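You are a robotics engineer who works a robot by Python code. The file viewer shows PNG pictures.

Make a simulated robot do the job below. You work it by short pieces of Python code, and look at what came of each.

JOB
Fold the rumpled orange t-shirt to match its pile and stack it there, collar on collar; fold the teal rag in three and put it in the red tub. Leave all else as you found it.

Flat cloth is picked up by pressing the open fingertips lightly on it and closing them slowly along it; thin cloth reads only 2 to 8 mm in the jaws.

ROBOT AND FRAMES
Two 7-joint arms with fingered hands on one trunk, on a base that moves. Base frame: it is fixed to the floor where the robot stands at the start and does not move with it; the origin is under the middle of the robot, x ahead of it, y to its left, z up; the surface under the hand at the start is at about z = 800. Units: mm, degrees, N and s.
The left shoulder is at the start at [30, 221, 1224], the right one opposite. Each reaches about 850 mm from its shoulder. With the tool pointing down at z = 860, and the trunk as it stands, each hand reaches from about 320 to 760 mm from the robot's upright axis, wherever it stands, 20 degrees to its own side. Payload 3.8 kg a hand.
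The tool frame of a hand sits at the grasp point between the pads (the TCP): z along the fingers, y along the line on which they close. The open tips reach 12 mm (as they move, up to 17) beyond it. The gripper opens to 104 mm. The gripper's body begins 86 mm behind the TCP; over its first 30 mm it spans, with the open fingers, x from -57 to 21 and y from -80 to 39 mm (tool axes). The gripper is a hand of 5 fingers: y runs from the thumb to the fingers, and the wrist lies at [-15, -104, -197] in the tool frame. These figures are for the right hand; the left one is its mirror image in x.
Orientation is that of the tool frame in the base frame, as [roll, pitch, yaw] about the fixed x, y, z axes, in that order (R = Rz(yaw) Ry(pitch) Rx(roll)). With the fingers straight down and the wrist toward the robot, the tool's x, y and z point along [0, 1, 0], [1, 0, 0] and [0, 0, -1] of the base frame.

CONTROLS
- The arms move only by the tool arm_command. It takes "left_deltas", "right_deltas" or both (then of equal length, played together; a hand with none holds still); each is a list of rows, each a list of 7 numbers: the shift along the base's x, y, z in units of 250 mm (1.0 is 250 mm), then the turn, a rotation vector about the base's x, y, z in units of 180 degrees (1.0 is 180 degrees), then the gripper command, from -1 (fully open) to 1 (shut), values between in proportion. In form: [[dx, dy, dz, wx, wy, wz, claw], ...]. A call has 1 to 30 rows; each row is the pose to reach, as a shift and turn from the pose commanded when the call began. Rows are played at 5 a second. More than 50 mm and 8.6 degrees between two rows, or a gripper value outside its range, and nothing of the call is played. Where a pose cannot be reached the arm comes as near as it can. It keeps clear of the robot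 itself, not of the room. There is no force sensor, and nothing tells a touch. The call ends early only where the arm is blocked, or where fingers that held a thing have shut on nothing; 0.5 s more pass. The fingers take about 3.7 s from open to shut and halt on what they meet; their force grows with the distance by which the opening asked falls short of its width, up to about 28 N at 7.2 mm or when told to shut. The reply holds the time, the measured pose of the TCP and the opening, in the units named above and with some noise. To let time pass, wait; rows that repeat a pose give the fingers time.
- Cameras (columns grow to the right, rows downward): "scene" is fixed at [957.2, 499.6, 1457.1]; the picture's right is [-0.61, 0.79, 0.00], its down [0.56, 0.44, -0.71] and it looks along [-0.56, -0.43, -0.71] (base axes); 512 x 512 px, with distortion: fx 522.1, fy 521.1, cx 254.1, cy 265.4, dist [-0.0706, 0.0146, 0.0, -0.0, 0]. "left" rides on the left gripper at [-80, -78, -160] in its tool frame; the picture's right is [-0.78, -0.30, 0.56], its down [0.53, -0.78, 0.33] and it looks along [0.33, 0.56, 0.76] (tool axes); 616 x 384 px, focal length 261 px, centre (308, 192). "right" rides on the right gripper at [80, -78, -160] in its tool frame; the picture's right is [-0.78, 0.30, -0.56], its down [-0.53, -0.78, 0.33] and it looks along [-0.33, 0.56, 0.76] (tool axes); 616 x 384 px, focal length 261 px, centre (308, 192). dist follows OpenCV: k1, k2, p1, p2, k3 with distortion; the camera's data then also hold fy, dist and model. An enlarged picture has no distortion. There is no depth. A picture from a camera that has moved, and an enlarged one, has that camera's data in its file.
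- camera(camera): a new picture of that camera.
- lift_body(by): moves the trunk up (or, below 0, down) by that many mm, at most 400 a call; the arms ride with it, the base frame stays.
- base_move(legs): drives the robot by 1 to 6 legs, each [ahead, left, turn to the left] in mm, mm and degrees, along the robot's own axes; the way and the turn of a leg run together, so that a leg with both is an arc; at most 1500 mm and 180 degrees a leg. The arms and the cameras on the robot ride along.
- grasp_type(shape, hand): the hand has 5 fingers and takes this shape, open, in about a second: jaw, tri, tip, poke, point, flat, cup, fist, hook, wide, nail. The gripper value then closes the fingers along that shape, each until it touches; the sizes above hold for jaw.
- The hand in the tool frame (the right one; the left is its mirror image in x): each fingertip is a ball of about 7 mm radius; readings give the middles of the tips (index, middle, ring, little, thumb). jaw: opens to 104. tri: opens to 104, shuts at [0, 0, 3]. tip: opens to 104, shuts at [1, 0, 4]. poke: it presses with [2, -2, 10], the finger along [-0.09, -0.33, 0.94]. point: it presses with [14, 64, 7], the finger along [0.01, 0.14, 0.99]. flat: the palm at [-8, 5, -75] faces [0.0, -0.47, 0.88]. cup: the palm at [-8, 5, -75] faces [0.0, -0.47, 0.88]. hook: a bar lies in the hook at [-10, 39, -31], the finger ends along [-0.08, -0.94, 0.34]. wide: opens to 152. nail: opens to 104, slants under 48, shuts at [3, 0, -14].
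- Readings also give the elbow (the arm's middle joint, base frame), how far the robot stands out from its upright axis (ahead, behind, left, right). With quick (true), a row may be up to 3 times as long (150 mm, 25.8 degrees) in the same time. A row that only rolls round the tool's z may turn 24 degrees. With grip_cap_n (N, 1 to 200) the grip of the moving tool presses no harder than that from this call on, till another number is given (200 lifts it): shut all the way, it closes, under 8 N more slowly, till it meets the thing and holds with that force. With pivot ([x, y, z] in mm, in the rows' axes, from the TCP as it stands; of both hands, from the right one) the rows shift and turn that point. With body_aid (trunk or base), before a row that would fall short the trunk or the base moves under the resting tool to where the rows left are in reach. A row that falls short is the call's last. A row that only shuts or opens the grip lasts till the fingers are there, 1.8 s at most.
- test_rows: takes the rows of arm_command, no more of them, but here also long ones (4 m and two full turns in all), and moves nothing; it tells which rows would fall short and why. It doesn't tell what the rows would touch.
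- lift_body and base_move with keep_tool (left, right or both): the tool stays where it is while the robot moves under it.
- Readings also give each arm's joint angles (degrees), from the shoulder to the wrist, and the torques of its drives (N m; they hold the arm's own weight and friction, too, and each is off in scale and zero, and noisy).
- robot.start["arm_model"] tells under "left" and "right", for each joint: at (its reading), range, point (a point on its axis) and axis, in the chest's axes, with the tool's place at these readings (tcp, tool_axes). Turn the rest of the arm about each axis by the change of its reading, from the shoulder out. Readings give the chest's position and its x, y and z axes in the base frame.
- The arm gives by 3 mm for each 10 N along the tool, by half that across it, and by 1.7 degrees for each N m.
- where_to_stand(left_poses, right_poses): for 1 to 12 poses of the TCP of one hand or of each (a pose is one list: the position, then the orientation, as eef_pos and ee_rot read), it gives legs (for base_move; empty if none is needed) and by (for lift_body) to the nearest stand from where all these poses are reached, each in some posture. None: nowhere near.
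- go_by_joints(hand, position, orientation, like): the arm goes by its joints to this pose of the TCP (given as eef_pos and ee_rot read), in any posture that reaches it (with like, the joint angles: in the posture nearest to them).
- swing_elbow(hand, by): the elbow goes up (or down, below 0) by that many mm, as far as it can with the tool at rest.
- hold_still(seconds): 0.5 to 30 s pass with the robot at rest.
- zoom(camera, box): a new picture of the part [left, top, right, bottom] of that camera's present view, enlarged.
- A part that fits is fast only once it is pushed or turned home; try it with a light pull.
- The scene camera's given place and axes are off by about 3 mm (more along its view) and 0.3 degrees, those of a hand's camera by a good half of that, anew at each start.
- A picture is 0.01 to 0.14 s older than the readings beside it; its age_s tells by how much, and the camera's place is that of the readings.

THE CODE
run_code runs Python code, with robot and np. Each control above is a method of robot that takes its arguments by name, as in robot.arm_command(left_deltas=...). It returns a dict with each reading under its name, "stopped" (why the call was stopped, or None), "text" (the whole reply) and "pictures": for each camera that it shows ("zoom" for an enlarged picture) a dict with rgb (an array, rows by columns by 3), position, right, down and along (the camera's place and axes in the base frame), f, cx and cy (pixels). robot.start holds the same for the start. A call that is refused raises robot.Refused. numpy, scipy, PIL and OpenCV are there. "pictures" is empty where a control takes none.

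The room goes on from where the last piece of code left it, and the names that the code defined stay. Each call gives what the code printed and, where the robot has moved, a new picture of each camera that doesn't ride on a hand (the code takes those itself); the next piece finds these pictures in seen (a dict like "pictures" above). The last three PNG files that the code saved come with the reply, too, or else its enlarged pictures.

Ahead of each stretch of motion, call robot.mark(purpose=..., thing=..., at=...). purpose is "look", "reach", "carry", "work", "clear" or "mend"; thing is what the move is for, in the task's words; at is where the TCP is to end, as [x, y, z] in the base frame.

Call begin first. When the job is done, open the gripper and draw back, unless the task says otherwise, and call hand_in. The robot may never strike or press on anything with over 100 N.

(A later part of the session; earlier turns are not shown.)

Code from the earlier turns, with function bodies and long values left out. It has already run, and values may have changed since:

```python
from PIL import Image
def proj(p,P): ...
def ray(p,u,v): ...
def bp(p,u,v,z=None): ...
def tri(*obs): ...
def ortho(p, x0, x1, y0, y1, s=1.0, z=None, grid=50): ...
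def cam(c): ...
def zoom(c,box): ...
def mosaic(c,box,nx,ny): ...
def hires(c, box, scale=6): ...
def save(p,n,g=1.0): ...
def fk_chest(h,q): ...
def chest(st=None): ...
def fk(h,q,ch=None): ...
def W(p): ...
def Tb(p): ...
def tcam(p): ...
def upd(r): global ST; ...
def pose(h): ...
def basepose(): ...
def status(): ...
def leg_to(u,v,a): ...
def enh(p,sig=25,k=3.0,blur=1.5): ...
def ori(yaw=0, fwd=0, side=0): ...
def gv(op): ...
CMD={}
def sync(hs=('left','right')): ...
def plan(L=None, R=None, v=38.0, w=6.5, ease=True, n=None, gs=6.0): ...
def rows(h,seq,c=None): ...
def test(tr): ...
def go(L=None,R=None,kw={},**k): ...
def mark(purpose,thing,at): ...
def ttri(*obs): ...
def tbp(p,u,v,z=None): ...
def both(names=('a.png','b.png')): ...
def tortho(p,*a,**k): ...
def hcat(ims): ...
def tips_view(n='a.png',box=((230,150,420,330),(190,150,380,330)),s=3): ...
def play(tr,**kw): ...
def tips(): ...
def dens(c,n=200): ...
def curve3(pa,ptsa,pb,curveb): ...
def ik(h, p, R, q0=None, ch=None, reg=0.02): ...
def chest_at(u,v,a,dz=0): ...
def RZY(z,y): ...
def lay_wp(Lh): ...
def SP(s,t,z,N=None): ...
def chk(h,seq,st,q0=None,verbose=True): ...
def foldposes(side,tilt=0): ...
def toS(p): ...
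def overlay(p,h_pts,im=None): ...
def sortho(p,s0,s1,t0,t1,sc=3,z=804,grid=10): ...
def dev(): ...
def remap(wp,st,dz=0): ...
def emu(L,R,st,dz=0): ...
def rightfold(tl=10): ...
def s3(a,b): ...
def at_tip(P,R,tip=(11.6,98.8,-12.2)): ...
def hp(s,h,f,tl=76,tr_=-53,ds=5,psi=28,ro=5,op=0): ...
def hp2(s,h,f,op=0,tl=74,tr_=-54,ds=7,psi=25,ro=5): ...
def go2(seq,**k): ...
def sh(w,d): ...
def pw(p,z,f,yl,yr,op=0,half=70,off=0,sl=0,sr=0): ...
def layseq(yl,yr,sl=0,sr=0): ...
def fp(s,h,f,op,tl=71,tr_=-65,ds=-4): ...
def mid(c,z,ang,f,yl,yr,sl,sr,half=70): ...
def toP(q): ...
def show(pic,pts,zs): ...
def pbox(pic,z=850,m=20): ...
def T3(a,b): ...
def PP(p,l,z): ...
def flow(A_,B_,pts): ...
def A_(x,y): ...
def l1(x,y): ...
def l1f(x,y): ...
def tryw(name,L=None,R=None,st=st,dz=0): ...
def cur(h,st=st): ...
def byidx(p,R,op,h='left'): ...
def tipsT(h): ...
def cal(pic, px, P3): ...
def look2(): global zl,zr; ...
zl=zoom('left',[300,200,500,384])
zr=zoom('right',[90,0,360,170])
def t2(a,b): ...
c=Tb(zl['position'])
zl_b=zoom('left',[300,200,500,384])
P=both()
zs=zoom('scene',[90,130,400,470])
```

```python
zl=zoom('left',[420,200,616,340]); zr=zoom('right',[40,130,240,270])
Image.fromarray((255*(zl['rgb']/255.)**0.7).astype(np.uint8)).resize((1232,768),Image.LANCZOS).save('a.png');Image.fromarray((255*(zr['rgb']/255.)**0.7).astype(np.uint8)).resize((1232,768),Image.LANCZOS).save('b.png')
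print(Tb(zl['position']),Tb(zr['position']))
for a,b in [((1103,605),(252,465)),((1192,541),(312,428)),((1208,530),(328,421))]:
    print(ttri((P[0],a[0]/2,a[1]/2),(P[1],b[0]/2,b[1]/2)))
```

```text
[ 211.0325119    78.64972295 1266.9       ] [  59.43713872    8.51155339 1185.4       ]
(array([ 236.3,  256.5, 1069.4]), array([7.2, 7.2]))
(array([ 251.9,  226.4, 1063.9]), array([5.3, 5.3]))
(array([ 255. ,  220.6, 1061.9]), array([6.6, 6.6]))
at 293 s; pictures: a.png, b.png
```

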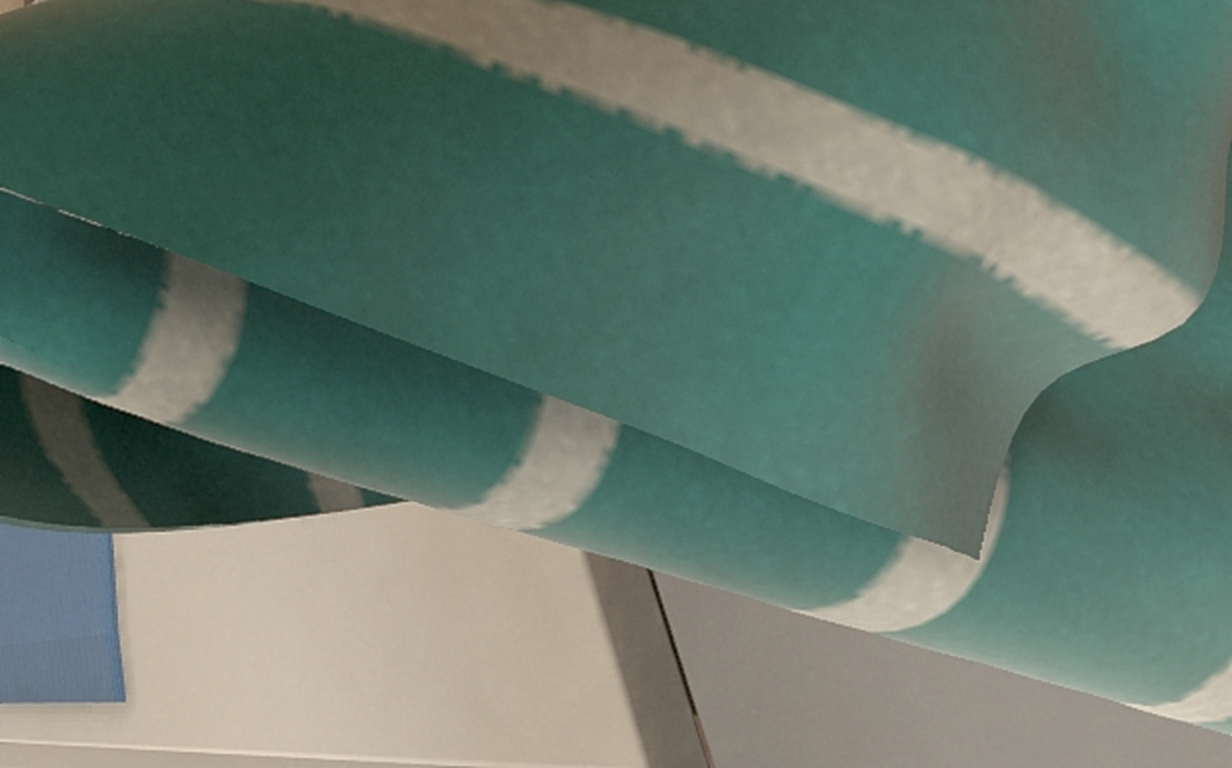

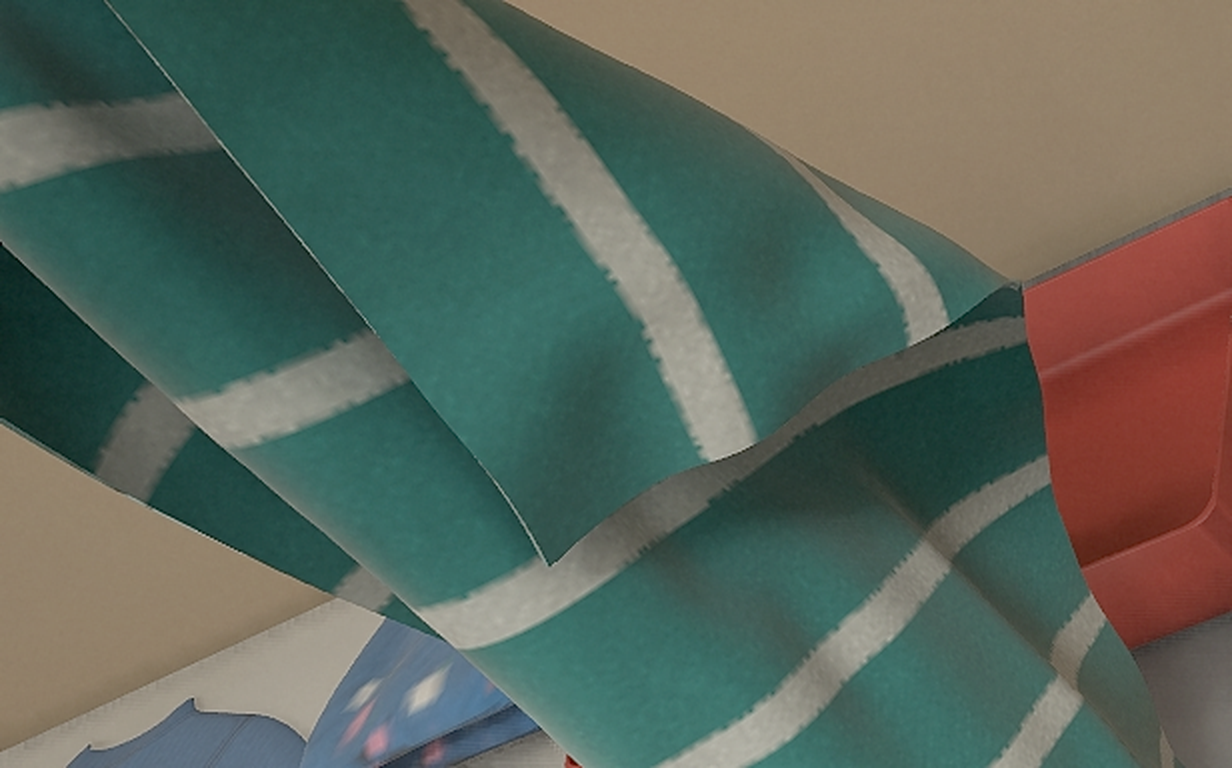

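```python
for n,a,b in [('B',(980,559),(550,567)),('s1a',(1125,348),(708,462)),('s1b',(1200,303),(756,443)),('mid s4',(880,625),(450,645)),('mid s3',(505,515),(215,430))]:
    print(n,t2(a,b))
E=curve3(zl,[(x/2,y/2) for x,y in [(900,533),(760,480),(620,422),(400,338),(170,253),(1010,450),(1050,383)]],zr,[(x/2,y/2) for x,y in [(105,0),(220,150),(410,380),(480,465),(550,567),(600,525),(655,487),(708,462)]])
s=cam('scene'); print(np.round(proj(s,W([236,256,1069]))))
```

```text
B (array([ 234.1,  248.7, 1068. ]), array([3.7, 3.7]))
s1a (array([ 255.9,  228.4, 1060.4]), array([3.7, 3.7]))
s1b (array([ 259.7,  221. , 1057.4]), array([3.8, 3.8]))
mid s4 (array([ 226.8,  268.9, 1066. ]), array([2., 2.]))
mid s3 (array([ 239. ,  267.5, 1116.3]), array([2.5, 2.5]))
(450.0, 266.5) (array([ 229.8,  214.6, 1119.2]), array([0., 0.])) [190. 172.]
(380.0, 240.0) (array([ 234. ,  212.9, 1133.9]), array([0., 0.])) [153. 128.]
(310.0, 211.0) (array([ 238.7,  212.1, 1147.5]), array([0., 0.])) [117.  83.]
(200.0, 169.0) (array([ 245. ,  208. , 1171.1]), array([0.3, 0.3])) [52.  0.]
(85.0, 126.5) (array([ 264.1,  234.2, 1172.8]), array([5.5, 5.5])) [52.  0.]
(505.0, 225.0) (array([ 245. ,  248.6, 1062.3]), array([0.1, 0.1])) [288. 272.]
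(525.0, 191.5) (array([ 252. ,  241.9, 1060.8]), array([0.2, 0.2])) [312. 254.]
[275. 270.]
at 293 s; pictures: none, as the robot has not moved
```

```python
def tt(**k):
    t=test(plan(**k)); return 'ok' if t.startswith('every') else t[:170]
for pos in ([330,170,1245],[380,130,1245],[380,220,1245]):
  for y,f,s in [(50,20,0),(60,30,0),(70,30,0),(55,20,20),(70,45,0),(50,0,20)]:
    print(pos,(y,f,s),tt(L=[(pos,ori(y,f,s),0)]))
for pos in ([300,130,1080],[350,90,1080]):
  for y in (-55,-70,-85,-100):
    print('R',pos,y,tt(R=[(pos,ori(y,0,75),40)]))
```

```text
[330, 170, 1245] (50, 20, 0) ok
[330, 170, 1245] (60, 30, 0) ok
[330, 170, 1245] (70, 30, 0) left hand would fall short: row 11 (row 11: joint 2 at its end (1 is at the shoulder); short by 3.0 mm and 1.0 degrees; the last pose is in reach with the trunk moved by 
[330, 170, 1245] (55, 20, 20) left hand would fall short: row 7, 8 (row 7: the arm is stretched; short by 8.0 mm and 2.0 degrees; no clear posture reaches the last pose from here; it does with the bas
[330, 170, 1245] (70, 45, 0) ok
[330, 170, 1245] (50, 0, 20) left hand would fall short: row 6, 7, 8, 9 (row 6: the arm is stretched; short by 3.0 mm and 1.0 degrees; no clear posture reaches the last pose from here; it does with t
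[380, 130, 1245] (50, 20, 0) left hand would fall short: row 9, 10 (row 9: joint 2 at its end (1 is at the shoulder); short by 15.0 mm and 4.0 degrees; no clear posture reaches the last pose from her
[380, 130, 1245] (60, 30, 0) left hand would fall short: row 8, 9, 10 (row 8: joint 2 at its end (1 is at the shoulder); short by 11.0 mm and 3.0 degrees; no clear posture reaches the last pose from 
[380, 130, 1245] (70, 30, 0) left hand would fall short: row 8, 9, 10, 11 (row 8: joint 2 at its end (1 is at the shoulder); short by 16.0 mm and 5.0 degrees; no clear posture reaches the last pose f
[380, 130, 1245] (55, 20, 20) left hand would fall short: row 5, 6, 7, 8 (row 5: the arm is stretched; short by 7.0 mm and 2.0 degrees; no clear posture reaches the last pose from here; it does with t
[380, 130, 1245] (70, 45, 0) left hand would fall short: row 8, 9, 10, 11 (row 8: joint 2 at its end (1 is at the shoulder); short by 4.0 mm and 1.0 degrees; no clear posture reaches the last pose fr
[380, 130, 1245] (50, 0, 20) left hand would fall short: row 5, 6, 7, 8, 9 (row 5: the arm is stretched; short by 10.0 mm and 3.0 degrees; no clear posture reaches the last pose from here; it does wi
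[380, 220, 1245] (50, 20, 0) ok
[380, 220, 1245] (60, 30, 0) ok
[380, 220, 1245] (70, 30, 0) left hand would fall short: row 9, 10, 11 (row 9: the arm is stretched; short by 4.0 mm and 1.0 degrees; no clear posture reaches the last pose from here; it does with th
[380, 220, 1245] (55, 20, 20) left hand would fall short: row 6, 7, 8 (row 6: the arm is stretched; short by 7.0 mm and 2.0 degrees; no clear posture reaches the last pose from here; it does with the 
[380, 220, 1245] (70, 45, 0) left hand would fall short: row 10, 11 (row 10: the arm is stretched; short by 3.0 mm and 1.0 degrees; no clear posture reaches the last pose from here; it does with the 
[380, 220, 1245] (50, 0, 20) left hand would fall short: row 6, 7, 8, 9 (row 6: the arm is stretched; short by 14.0 mm and 5.0 degrees; no clear posture reaches the last pose from here; it does with 
R [300, 130, 1080] -55 ok
R [300, 130, 1080] -70 ok
R [300, 130, 1080] -85 ok
R [300, 130, 1080] -100 ok
R [350, 90, 1080] -55 ok
R [350, 90, 1080] -70 ok
R [350, 90, 1080] -85 ok
R [350, 90, 1080] -100 ok
at 293 s; pictures: scene
```

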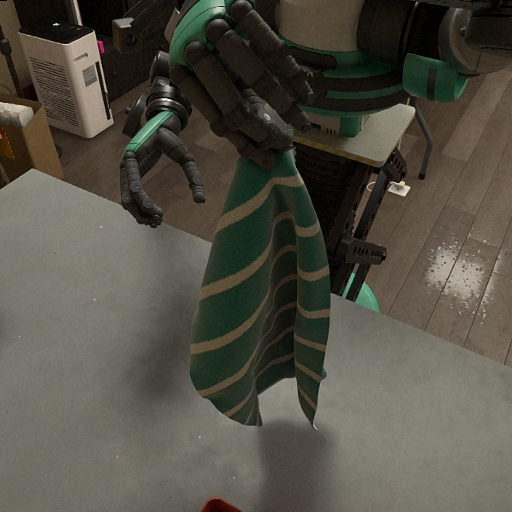

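```python
mark('reach','teal rag second corner',[325,140,1085])
go2([(([330,185,1245],ori(60,28,0),0),([232,108,1080],ori(-72,0,76),36))],v=20,w=5.5)
status()
upd(robot.hold_still(seconds=1.0))
P=both(); zs=zoom('scene',[0,130,310,470]); Image.fromarray((255*(zs['rgb']/255.)**0.7).astype(np.uint8)).resize((1024,1024),Image.LANCZOS).save('c.png')
```

```text
left [ 329.2  184.3 1245.5] [1.52e+02 1.00e-01 1.50e+02] open 0.0 q [127.8, -1.7, -102.8, 48.1, 54.3, -111.6, 88.3] elbow [  -5.  258. 1296.]
right [ 232.   107.3 1080. ] [179.1 -76.2  18.7] open 36.1 q [44.3, -1.5, -56.2, 110.4, -47.1, -101.1, 135.1] elbow [ -71. -115.  931.]
base [-306.5   72.4   -0. ] chest [-298.   74. 1160.] [0.9832, 0.1262, -0.1321] t 296.1 stopped None
at 300 s; pictures: scene, a.png, b.png, c.png
```

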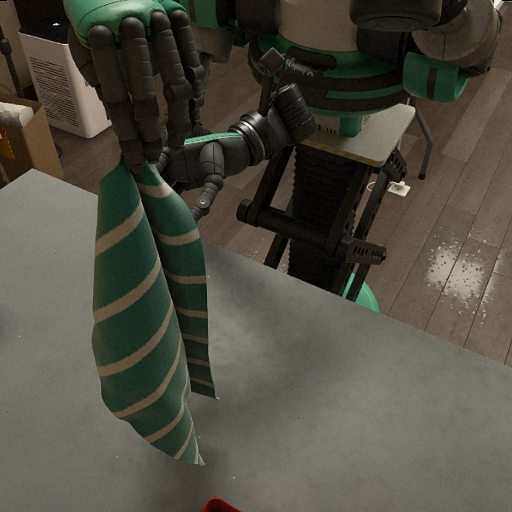

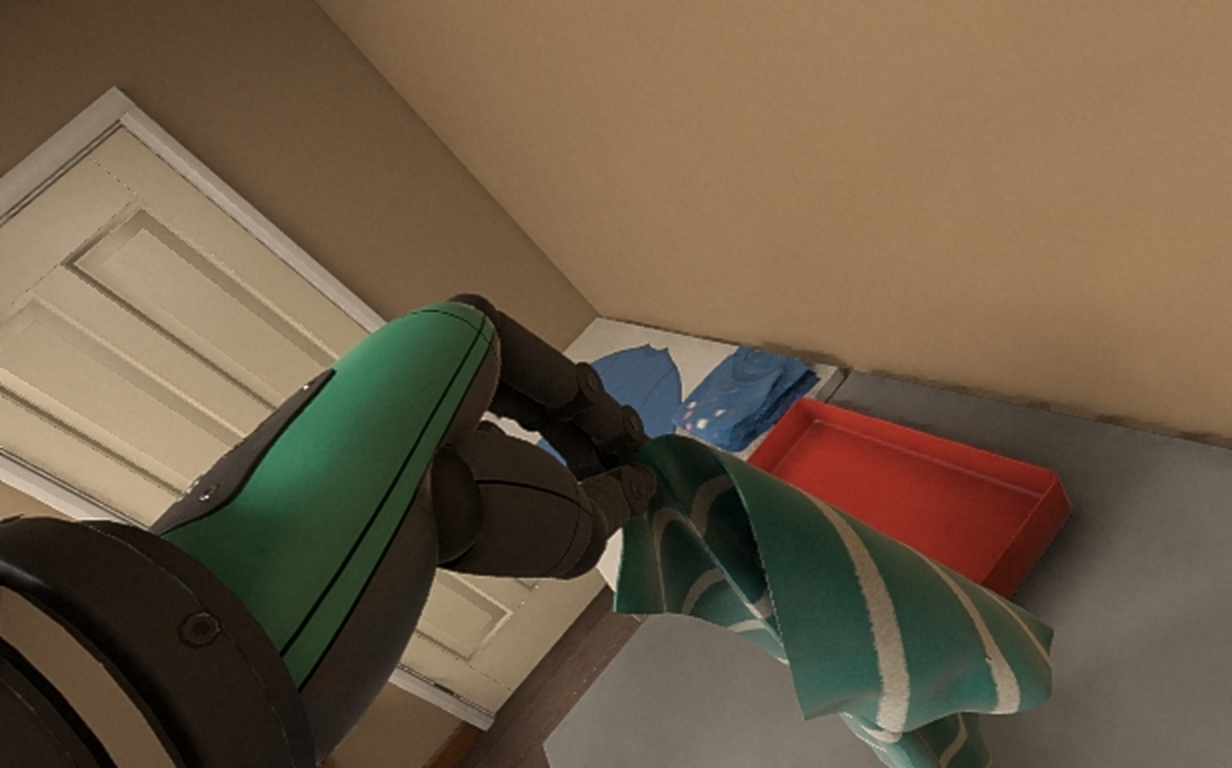

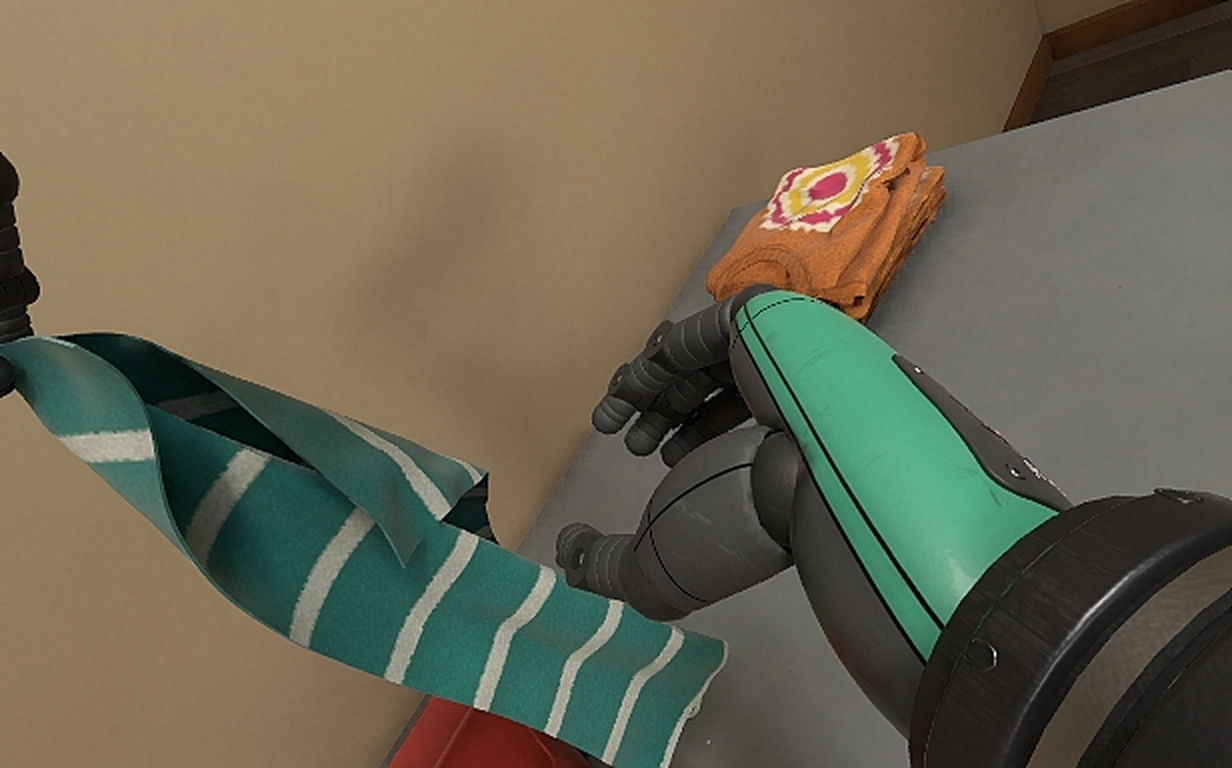

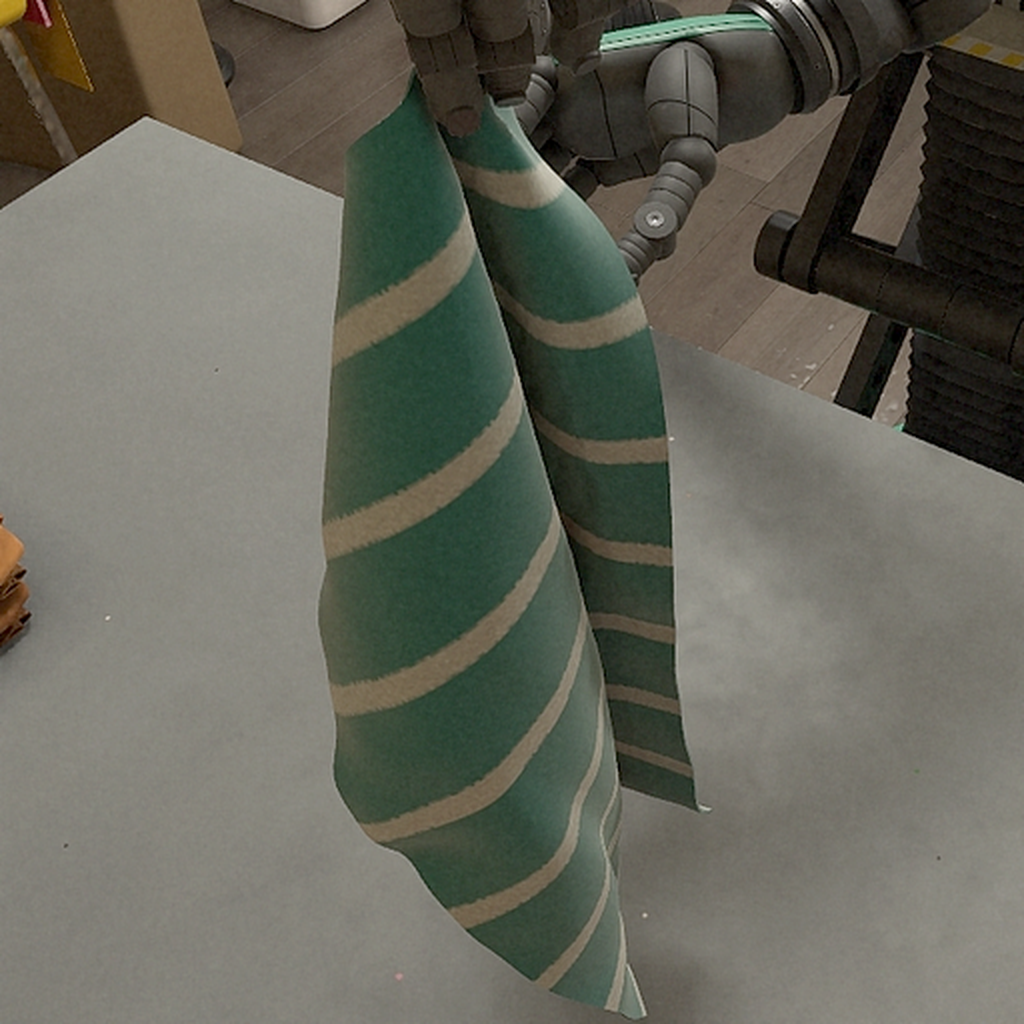

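```python
zl=zoom('left',[370,270,540,384]); zr=zoom('right',[130,195,290,310])
Image.fromarray((255*(zl['rgb']/255.)**0.7).astype(np.uint8)).resize((1232,768),Image.LANCZOS).save('a.png');Image.fromarray((255*(zr['rgb']/255.)**0.7).astype(np.uint8)).resize((1232,768),Image.LANCZOS).save('b.png')
print(Tb(zl['position']),Tb(zr['position']))
for n,a,b in [('B',(806,719),(406,569)),('s1a',(878,726),(440,521)),('s1b',(903,733),(452,508)),('s2',(1005,714),(478,480))]:
    print(n,ttri((P[0],a[0]/2,a[1]/2),(P[1],b[0]/2,b[1]/2)))
for n,a,b in [('edge s2',(640,312),(195,560)),('edge s3',(667,450),(300,641)),('edge s4',(671,556),(393,680)),('edge s5',(674,635),(483,708))]:
    print(n,ttri((zs,a[0]/2,a[1]/2),(P[1],b[0]/2,b[1]/2)))
```

```text
[ 326.06497128   19.04952758 1349.9       ] [  77.98029707  140.02429528 1196.        ]
B (array([ 305.1,  175. , 1091.5]), array([0.6, 0.6]))
s1a (array([ 325.2,  153.4, 1082.4]), array([0.1, 0.1]))
s1b (array([ 330.3,  145.9, 1078.9]), array([0.3, 0.3]))
s2 (array([ 365.1,  127.5, 1059.9]), array([1.6, 1.6]))
edge s2 (array([ 306.9,  208.8, 1156.1]), array([5.6, 5.6]))
edge s3 (array([ 313. ,  220.8, 1106.5]), array([3.7, 3.7]))
edge s4 (array([ 317.3,  222.7, 1059.2]), array([2.9, 2.9]))
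edge s5 (array([ 314.8,  219.1, 1009.4]), array([2.4, 2.4]))
at 302 s; pictures: a.png, b.png
```

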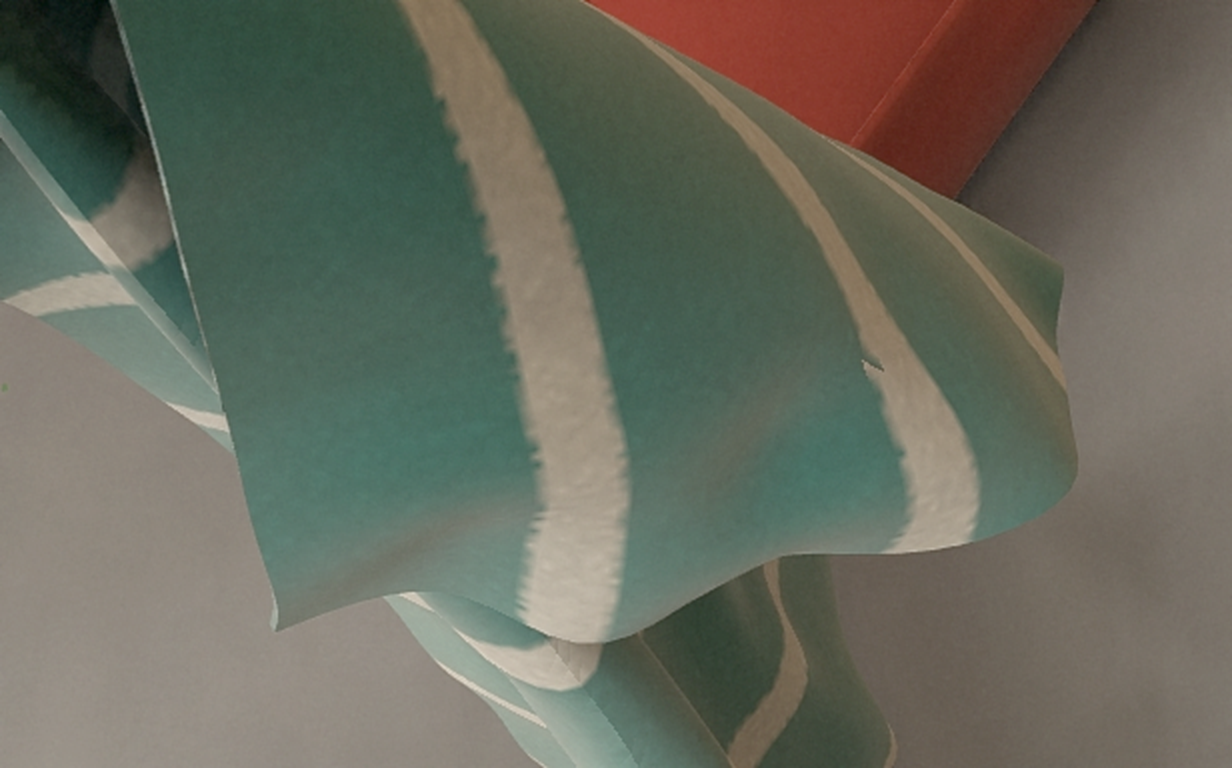

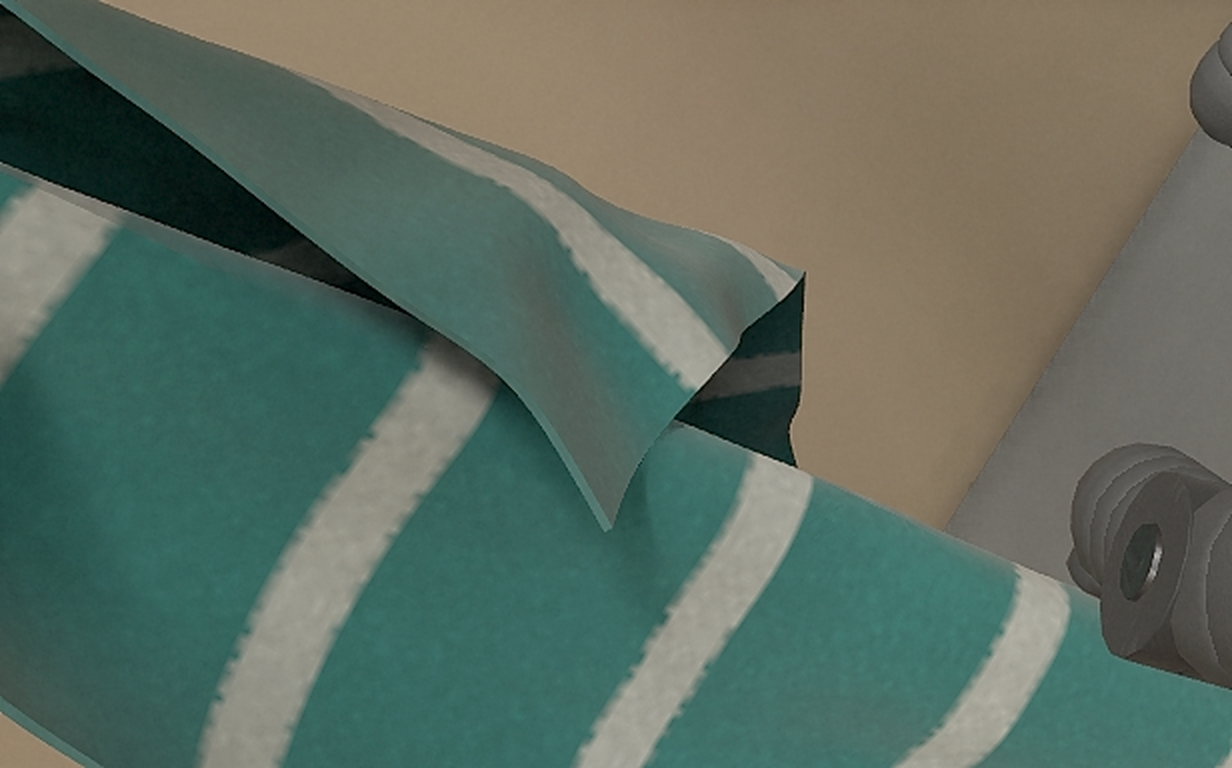

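```python
print('B',t2((275,630),(608,530)),'s1a',t2((525,624),(697,390)),'s1b',t2((610,641),(730,355)))
E=curve3(zl,[(x/2,y/2) for x,y in [(255,540),(232,450),(208,350),(180,250),(150,130),(115,0)]],zr,[(x/2,y/2) for x,y in [(608,530),(560,450),(530,405),(500,372),(400,308),(300,228),(200,150),(0,5)]])
E=curve3(zl,[(x/2,y/2) for x,y in [(330,610),(400,593),(460,600)]],zr,[(x/2,y/2) for x,y in [(608,530),(625,485),(650,445),(697,390)]])
print('mid fold s4',t2((570,688),(795,490)), t2((595,660),(812,478)))
print('mid fold s3',t2((130,240),(100,230)))
tipsT('right')
```

```text
B (array([ 303.6,  167.6, 1094.4]), array([1.7, 1.7])) s1a (array([ 326.6,  148.6, 1085.2]), array([2., 2.])) s1b (array([ 332.3,  142. , 1081.4]), array([1.8, 1.8]))
(127.5, 270.0) (array([ 312.5,  156.1, 1130.9]), array([0., 0.])) [195. 150.]
(116.0, 225.0) (array([ 318.8,  154.1, 1147.5]), array([0., 0.])) [136. 103.]
(104.0, 175.0) (array([ 325.4,  152.5, 1163.7]), array([0., 0.])) [76. 58.]
(90.0, 125.0) (array([ 331.2,  151.3, 1179. ]), array([0., 0.])) [17. 14.]
(75.0, 65.0) (array([ 338.6,  154. , 1185.2]), array([3.6, 3.6])) [0. 2.]
(57.5, 0.0) (array([ 347. ,  158.3, 1188.7]), array([9.1, 9.1])) [0. 2.]
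(165.0, 305.0) (array([ 310.6,  167.3, 1090.5]), array([0.4, 0.4])) [304. 265.]
(200.0, 296.5) (array([ 318.8,  163.5, 1087.9]), array([0., 0.])) [310. 248.]
(230.0, 300.0) (array([ 323.5,  157.9, 1086.5]), array([0., 0.])) [322. 228.]
mid fold s4 (array([ 324.7,  152.3, 1063.1]), array([0.7, 0.7])) (array([ 329.4,  151.3, 1060.1]), array([2.5, 2.5]))
mid fold s3 (array([ 328.6,  168.6, 1160.7]), array([2.3, 2.3]))
right dev [ 0.2 -0.9 -0.1] open 36.1 [[245.0, 84.0, 1085.0], [241.0, 83.0, 1069.0], [234.0, 81.0, 1053.0], [220.0, 74.0, 1041.0], [227.0, 133.0, 1079.0]]
at 302 s; pictures: none, as the robot has not moved
```

```python
RB=ori(-90,0,78)
def byth(p,R,op):
    return (np.array(p,float)-R@np.array([0,-(op/2+7.5),3]),R,op)
print(tt(R=[byth([290,192,1100],RB,40),byth([316,168,1101],RB,40),byth([316,145,1101],RB,0)]))
go(R=[byth([255,175,1098],ori(-84,0,77),40),byth([291,194,1100],RB,40)],v=20)
tipsT('right')
def lookB():
    global zl,zr
    zl=zoom('left',[340,260,540,384]); zr=zoom('right',[200,170,400,310])
    Image.fromarray((255*(zl['rgb']/255.)**0.7).astype(np.uint8)).resize((1232,768),Image.LANCZOS).save('a.png');Image.fromarray((255*(zr['rgb']/255.)**0.7).astype(np.uint8)).resize((1232,768),Image.LANCZOS).save('b.png')
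lookB()
```

```text
ok
right dev [-0.2 -1.3 -0. ] open 38.6 [[292.0, 138.0, 1106.0], [289.0, 138.0, 1090.0], [282.0, 139.0, 1075.0], [267.0, 136.0, 1062.0], [291.0, 194.0, 1099.0]]
at 304 s; pictures: scene, a.png, b.png
```

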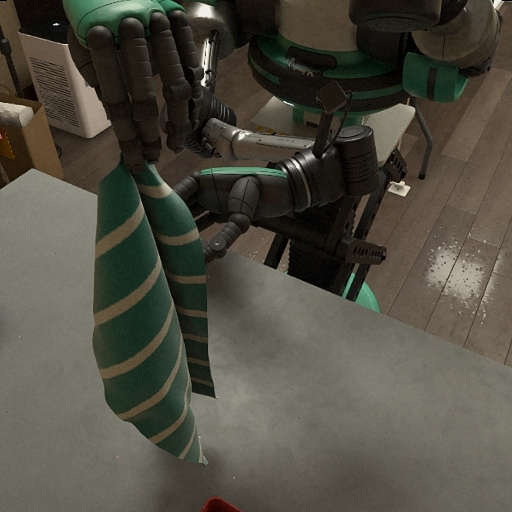

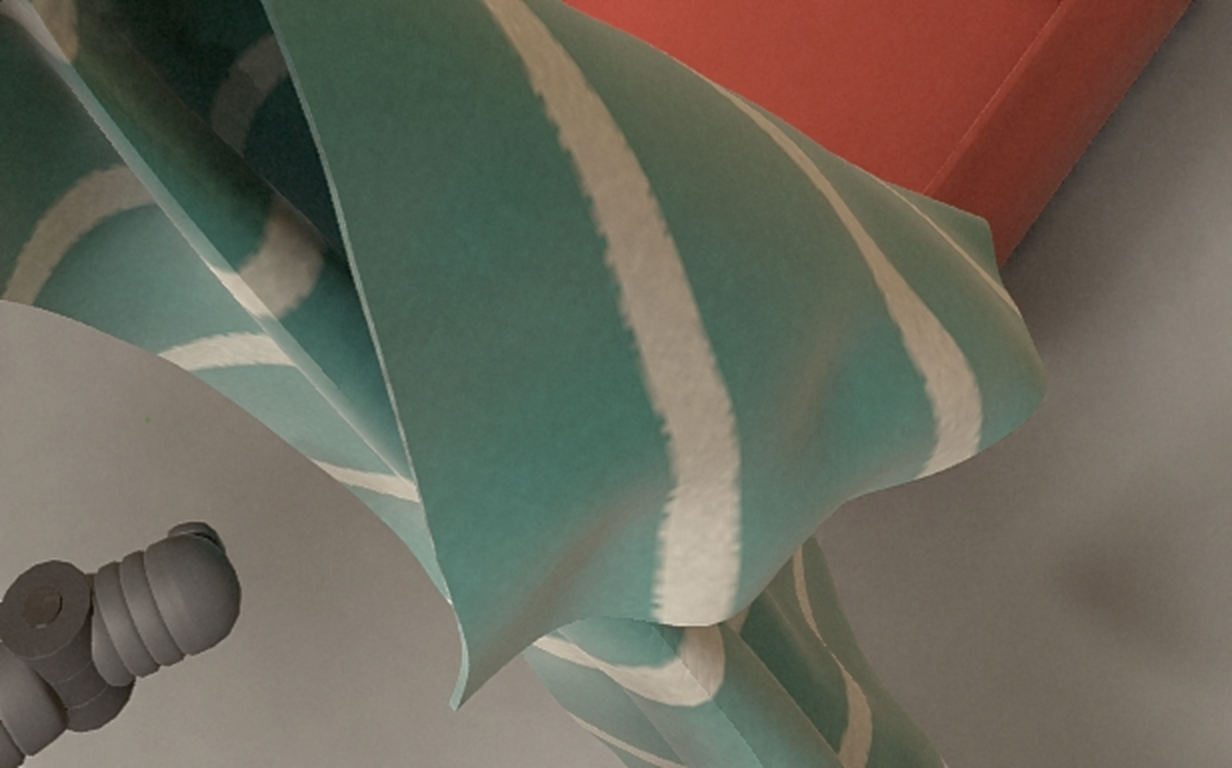

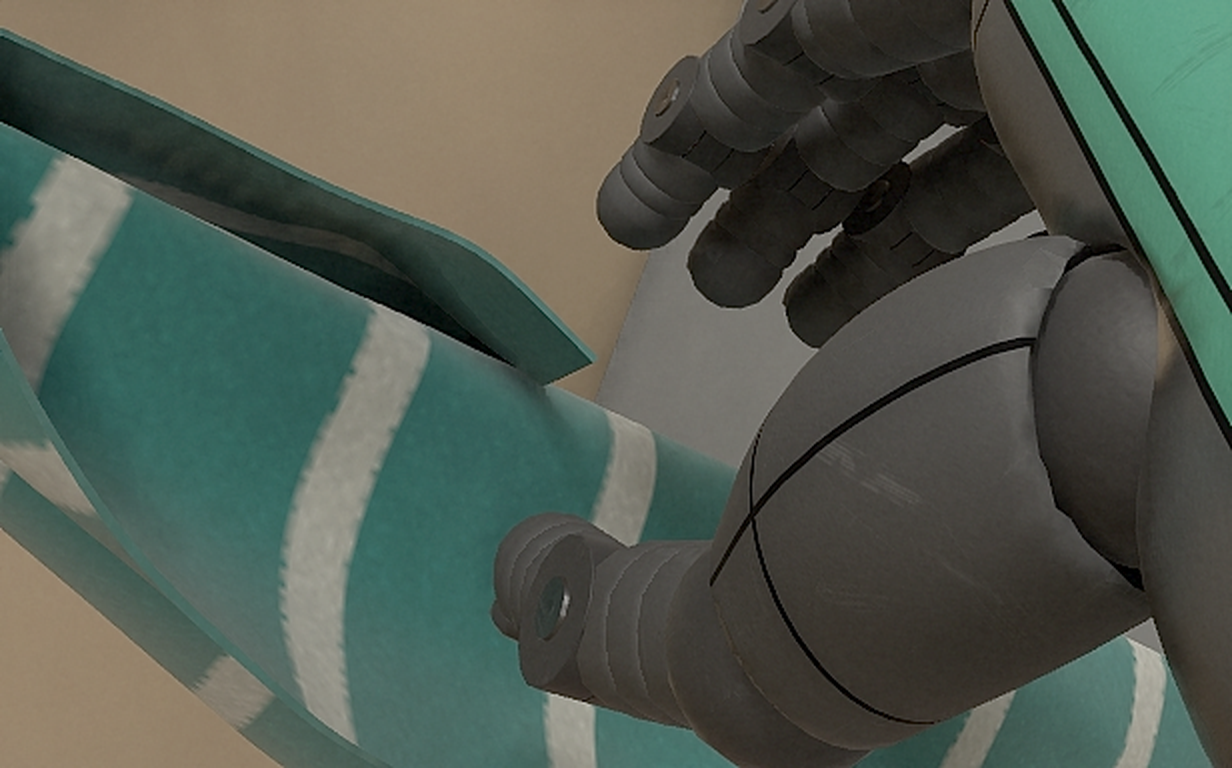

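```python
print('B',t2((456,710),(594,361)),'thumb',t2((195,595),(548,562)),'low edge',t2((560,622),(543,386)))
E=curve3(zl,[(x/2,y/2) for x,y in [(463,650),(450,600),(430,540),(400,430)]],zr,[(x/2,y/2) for x,y in [(594,361),(540,300),(480,248),(440,226),(300,170),(150,100),(0,30)]])
print('nose s4',t2((690,700),(640,430)))
lookB()
```

```text
B (array([ 303.9,  156.6, 1095.4]), array([0.1, 0.1])) thumb (array([ 287. ,  191.7, 1103.8]), array([0.2, 0.2])) low edge (array([ 322.4,  155.7, 1089.4]), array([0.1, 0.1]))
(231.5, 325.0) (array([ 311.6,  149.2, 1115.6]), array([0., 0.])) [242. 126.]
(225.0, 300.0) (array([ 315.3,  149. , 1124.4]), array([0.1, 0.1])) [213. 110.]
(215.0, 270.0) (array([ 319.4,  149.9, 1133.9]), array([0., 0.])) [179.  97.]
(200.0, 215.0) (array([ 327. ,  150.8, 1150.5]), array([0., 0.])) [119.  71.]
nose s4 (array([ 326.8,  149.3, 1064. ]), array([0.1, 0.1]))
at 304 s; pictures: a.png, b.png
```

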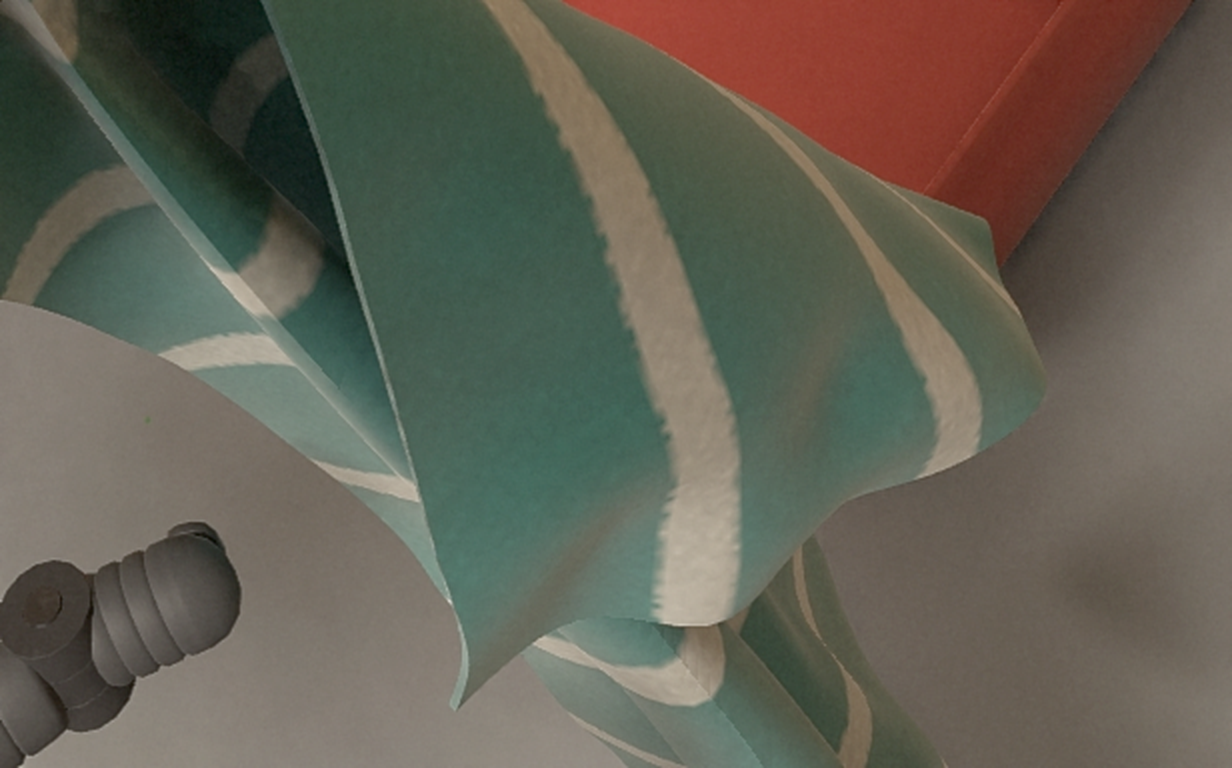

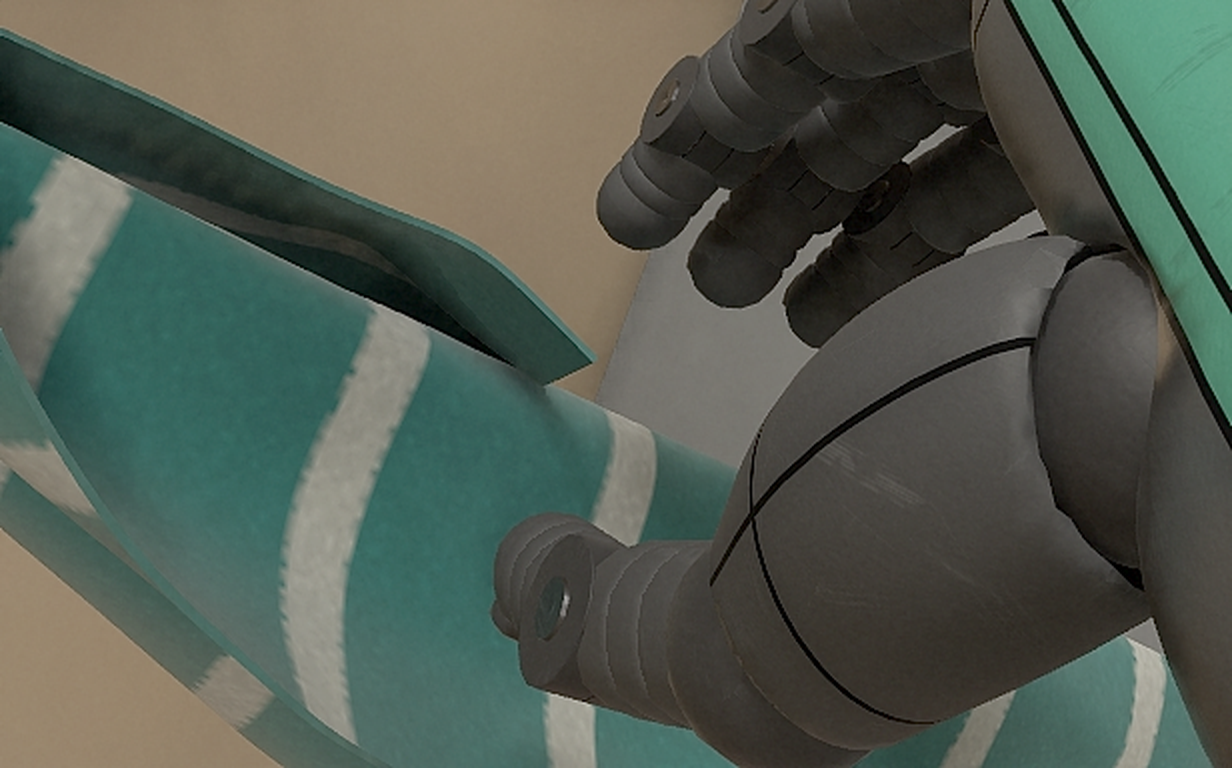

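```python
print(tt(R=[byth([318,174,1096],RB,38),byth([321,158,1096],RB,32),byth([324,138,1096],RB,24)]))
go(R=[byth([318,174,1096],RB,38),byth([321,158,1096],RB,32),byth([324,138,1096],RB,24)],v=10)
tipsT('right'); lookB()
```

```text
ok
right dev [-0.5 -0.6 -0. ] open 22.1 [[326.0, 100.0, 1102.0], [322.0, 98.0, 1085.0], [314.0, 99.0, 1069.0], [300.0, 97.0, 1057.0], [323.0, 134.0, 1096.0]]
at 308 s; pictures: scene, a.png, b.png
```

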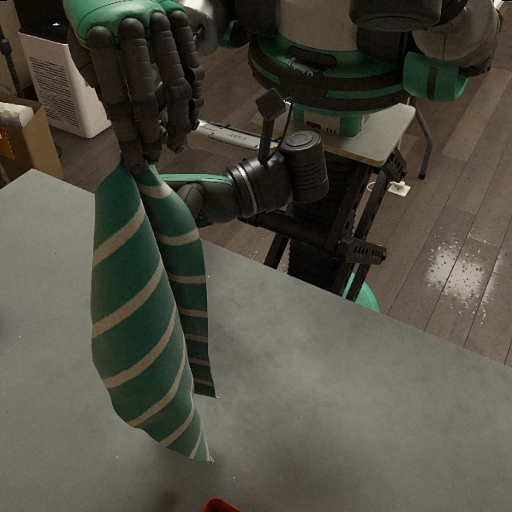

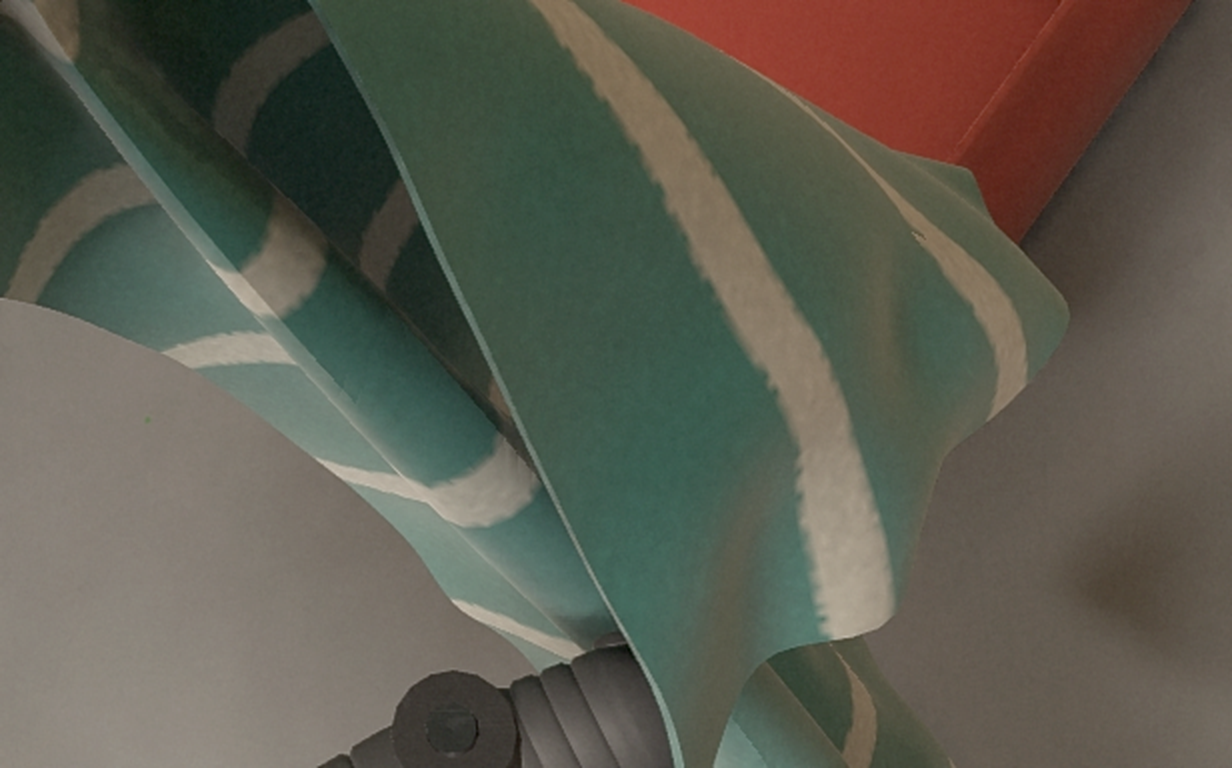

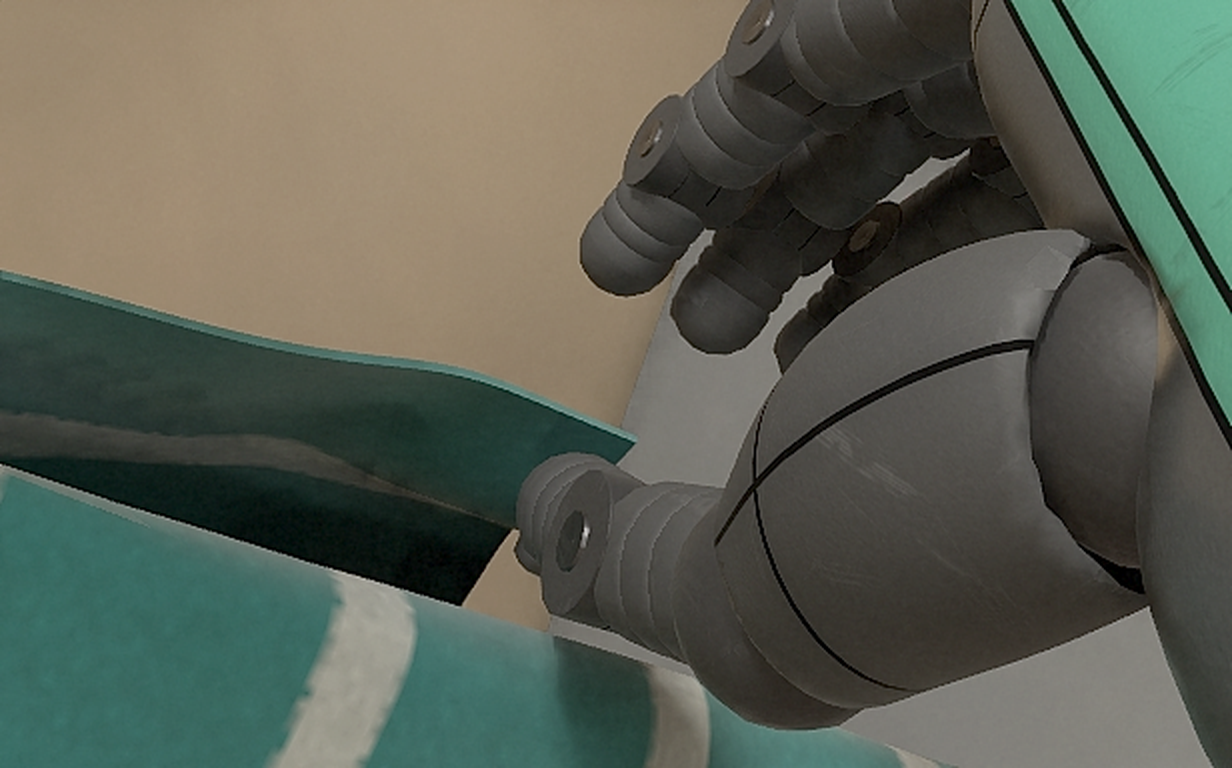

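```python
E=curve3(zl,[(x/2,y/2) for x,y in [(680,765),(660,700),(625,640)]],zr,[(x/2,y/2) for x,y in [(636,442),(560,408),(490,378),(430,364),(300,345),(150,308)]])
print('s1a',t2((828,640),(505,525)))
p,R,g=CMD['right']
go(R=[(p+[13,1,9],R,g)],v=14,ease=False)
tipsT('right'); lookB()
```

```text
(340.0, 382.5) (array([ 320.3,  126.8, 1106.2]), array([0., 0.])) [282. 205.]
(330.0, 350.0) (array([ 324.5,  127.6, 1116.5]), array([0.1, 0.1])) [242. 188.]
(312.5, 320.0) (array([ 327. ,  130.1, 1125.1]), array([0., 0.])) [207. 181.]
s1a (array([ 346. ,  131.8, 1088.2]), array([2.2, 2.2]))
right dev [-0.4 -0.4  0.1] open 21.6 [[339.0, 100.0, 1110.0], [335.0, 99.0, 1095.0], [327.0, 98.0, 1078.0], [313.0, 97.0, 1066.0], [336.0, 138.0, 1105.0]]
at 310 s; pictures: scene, a.png, b.png
```

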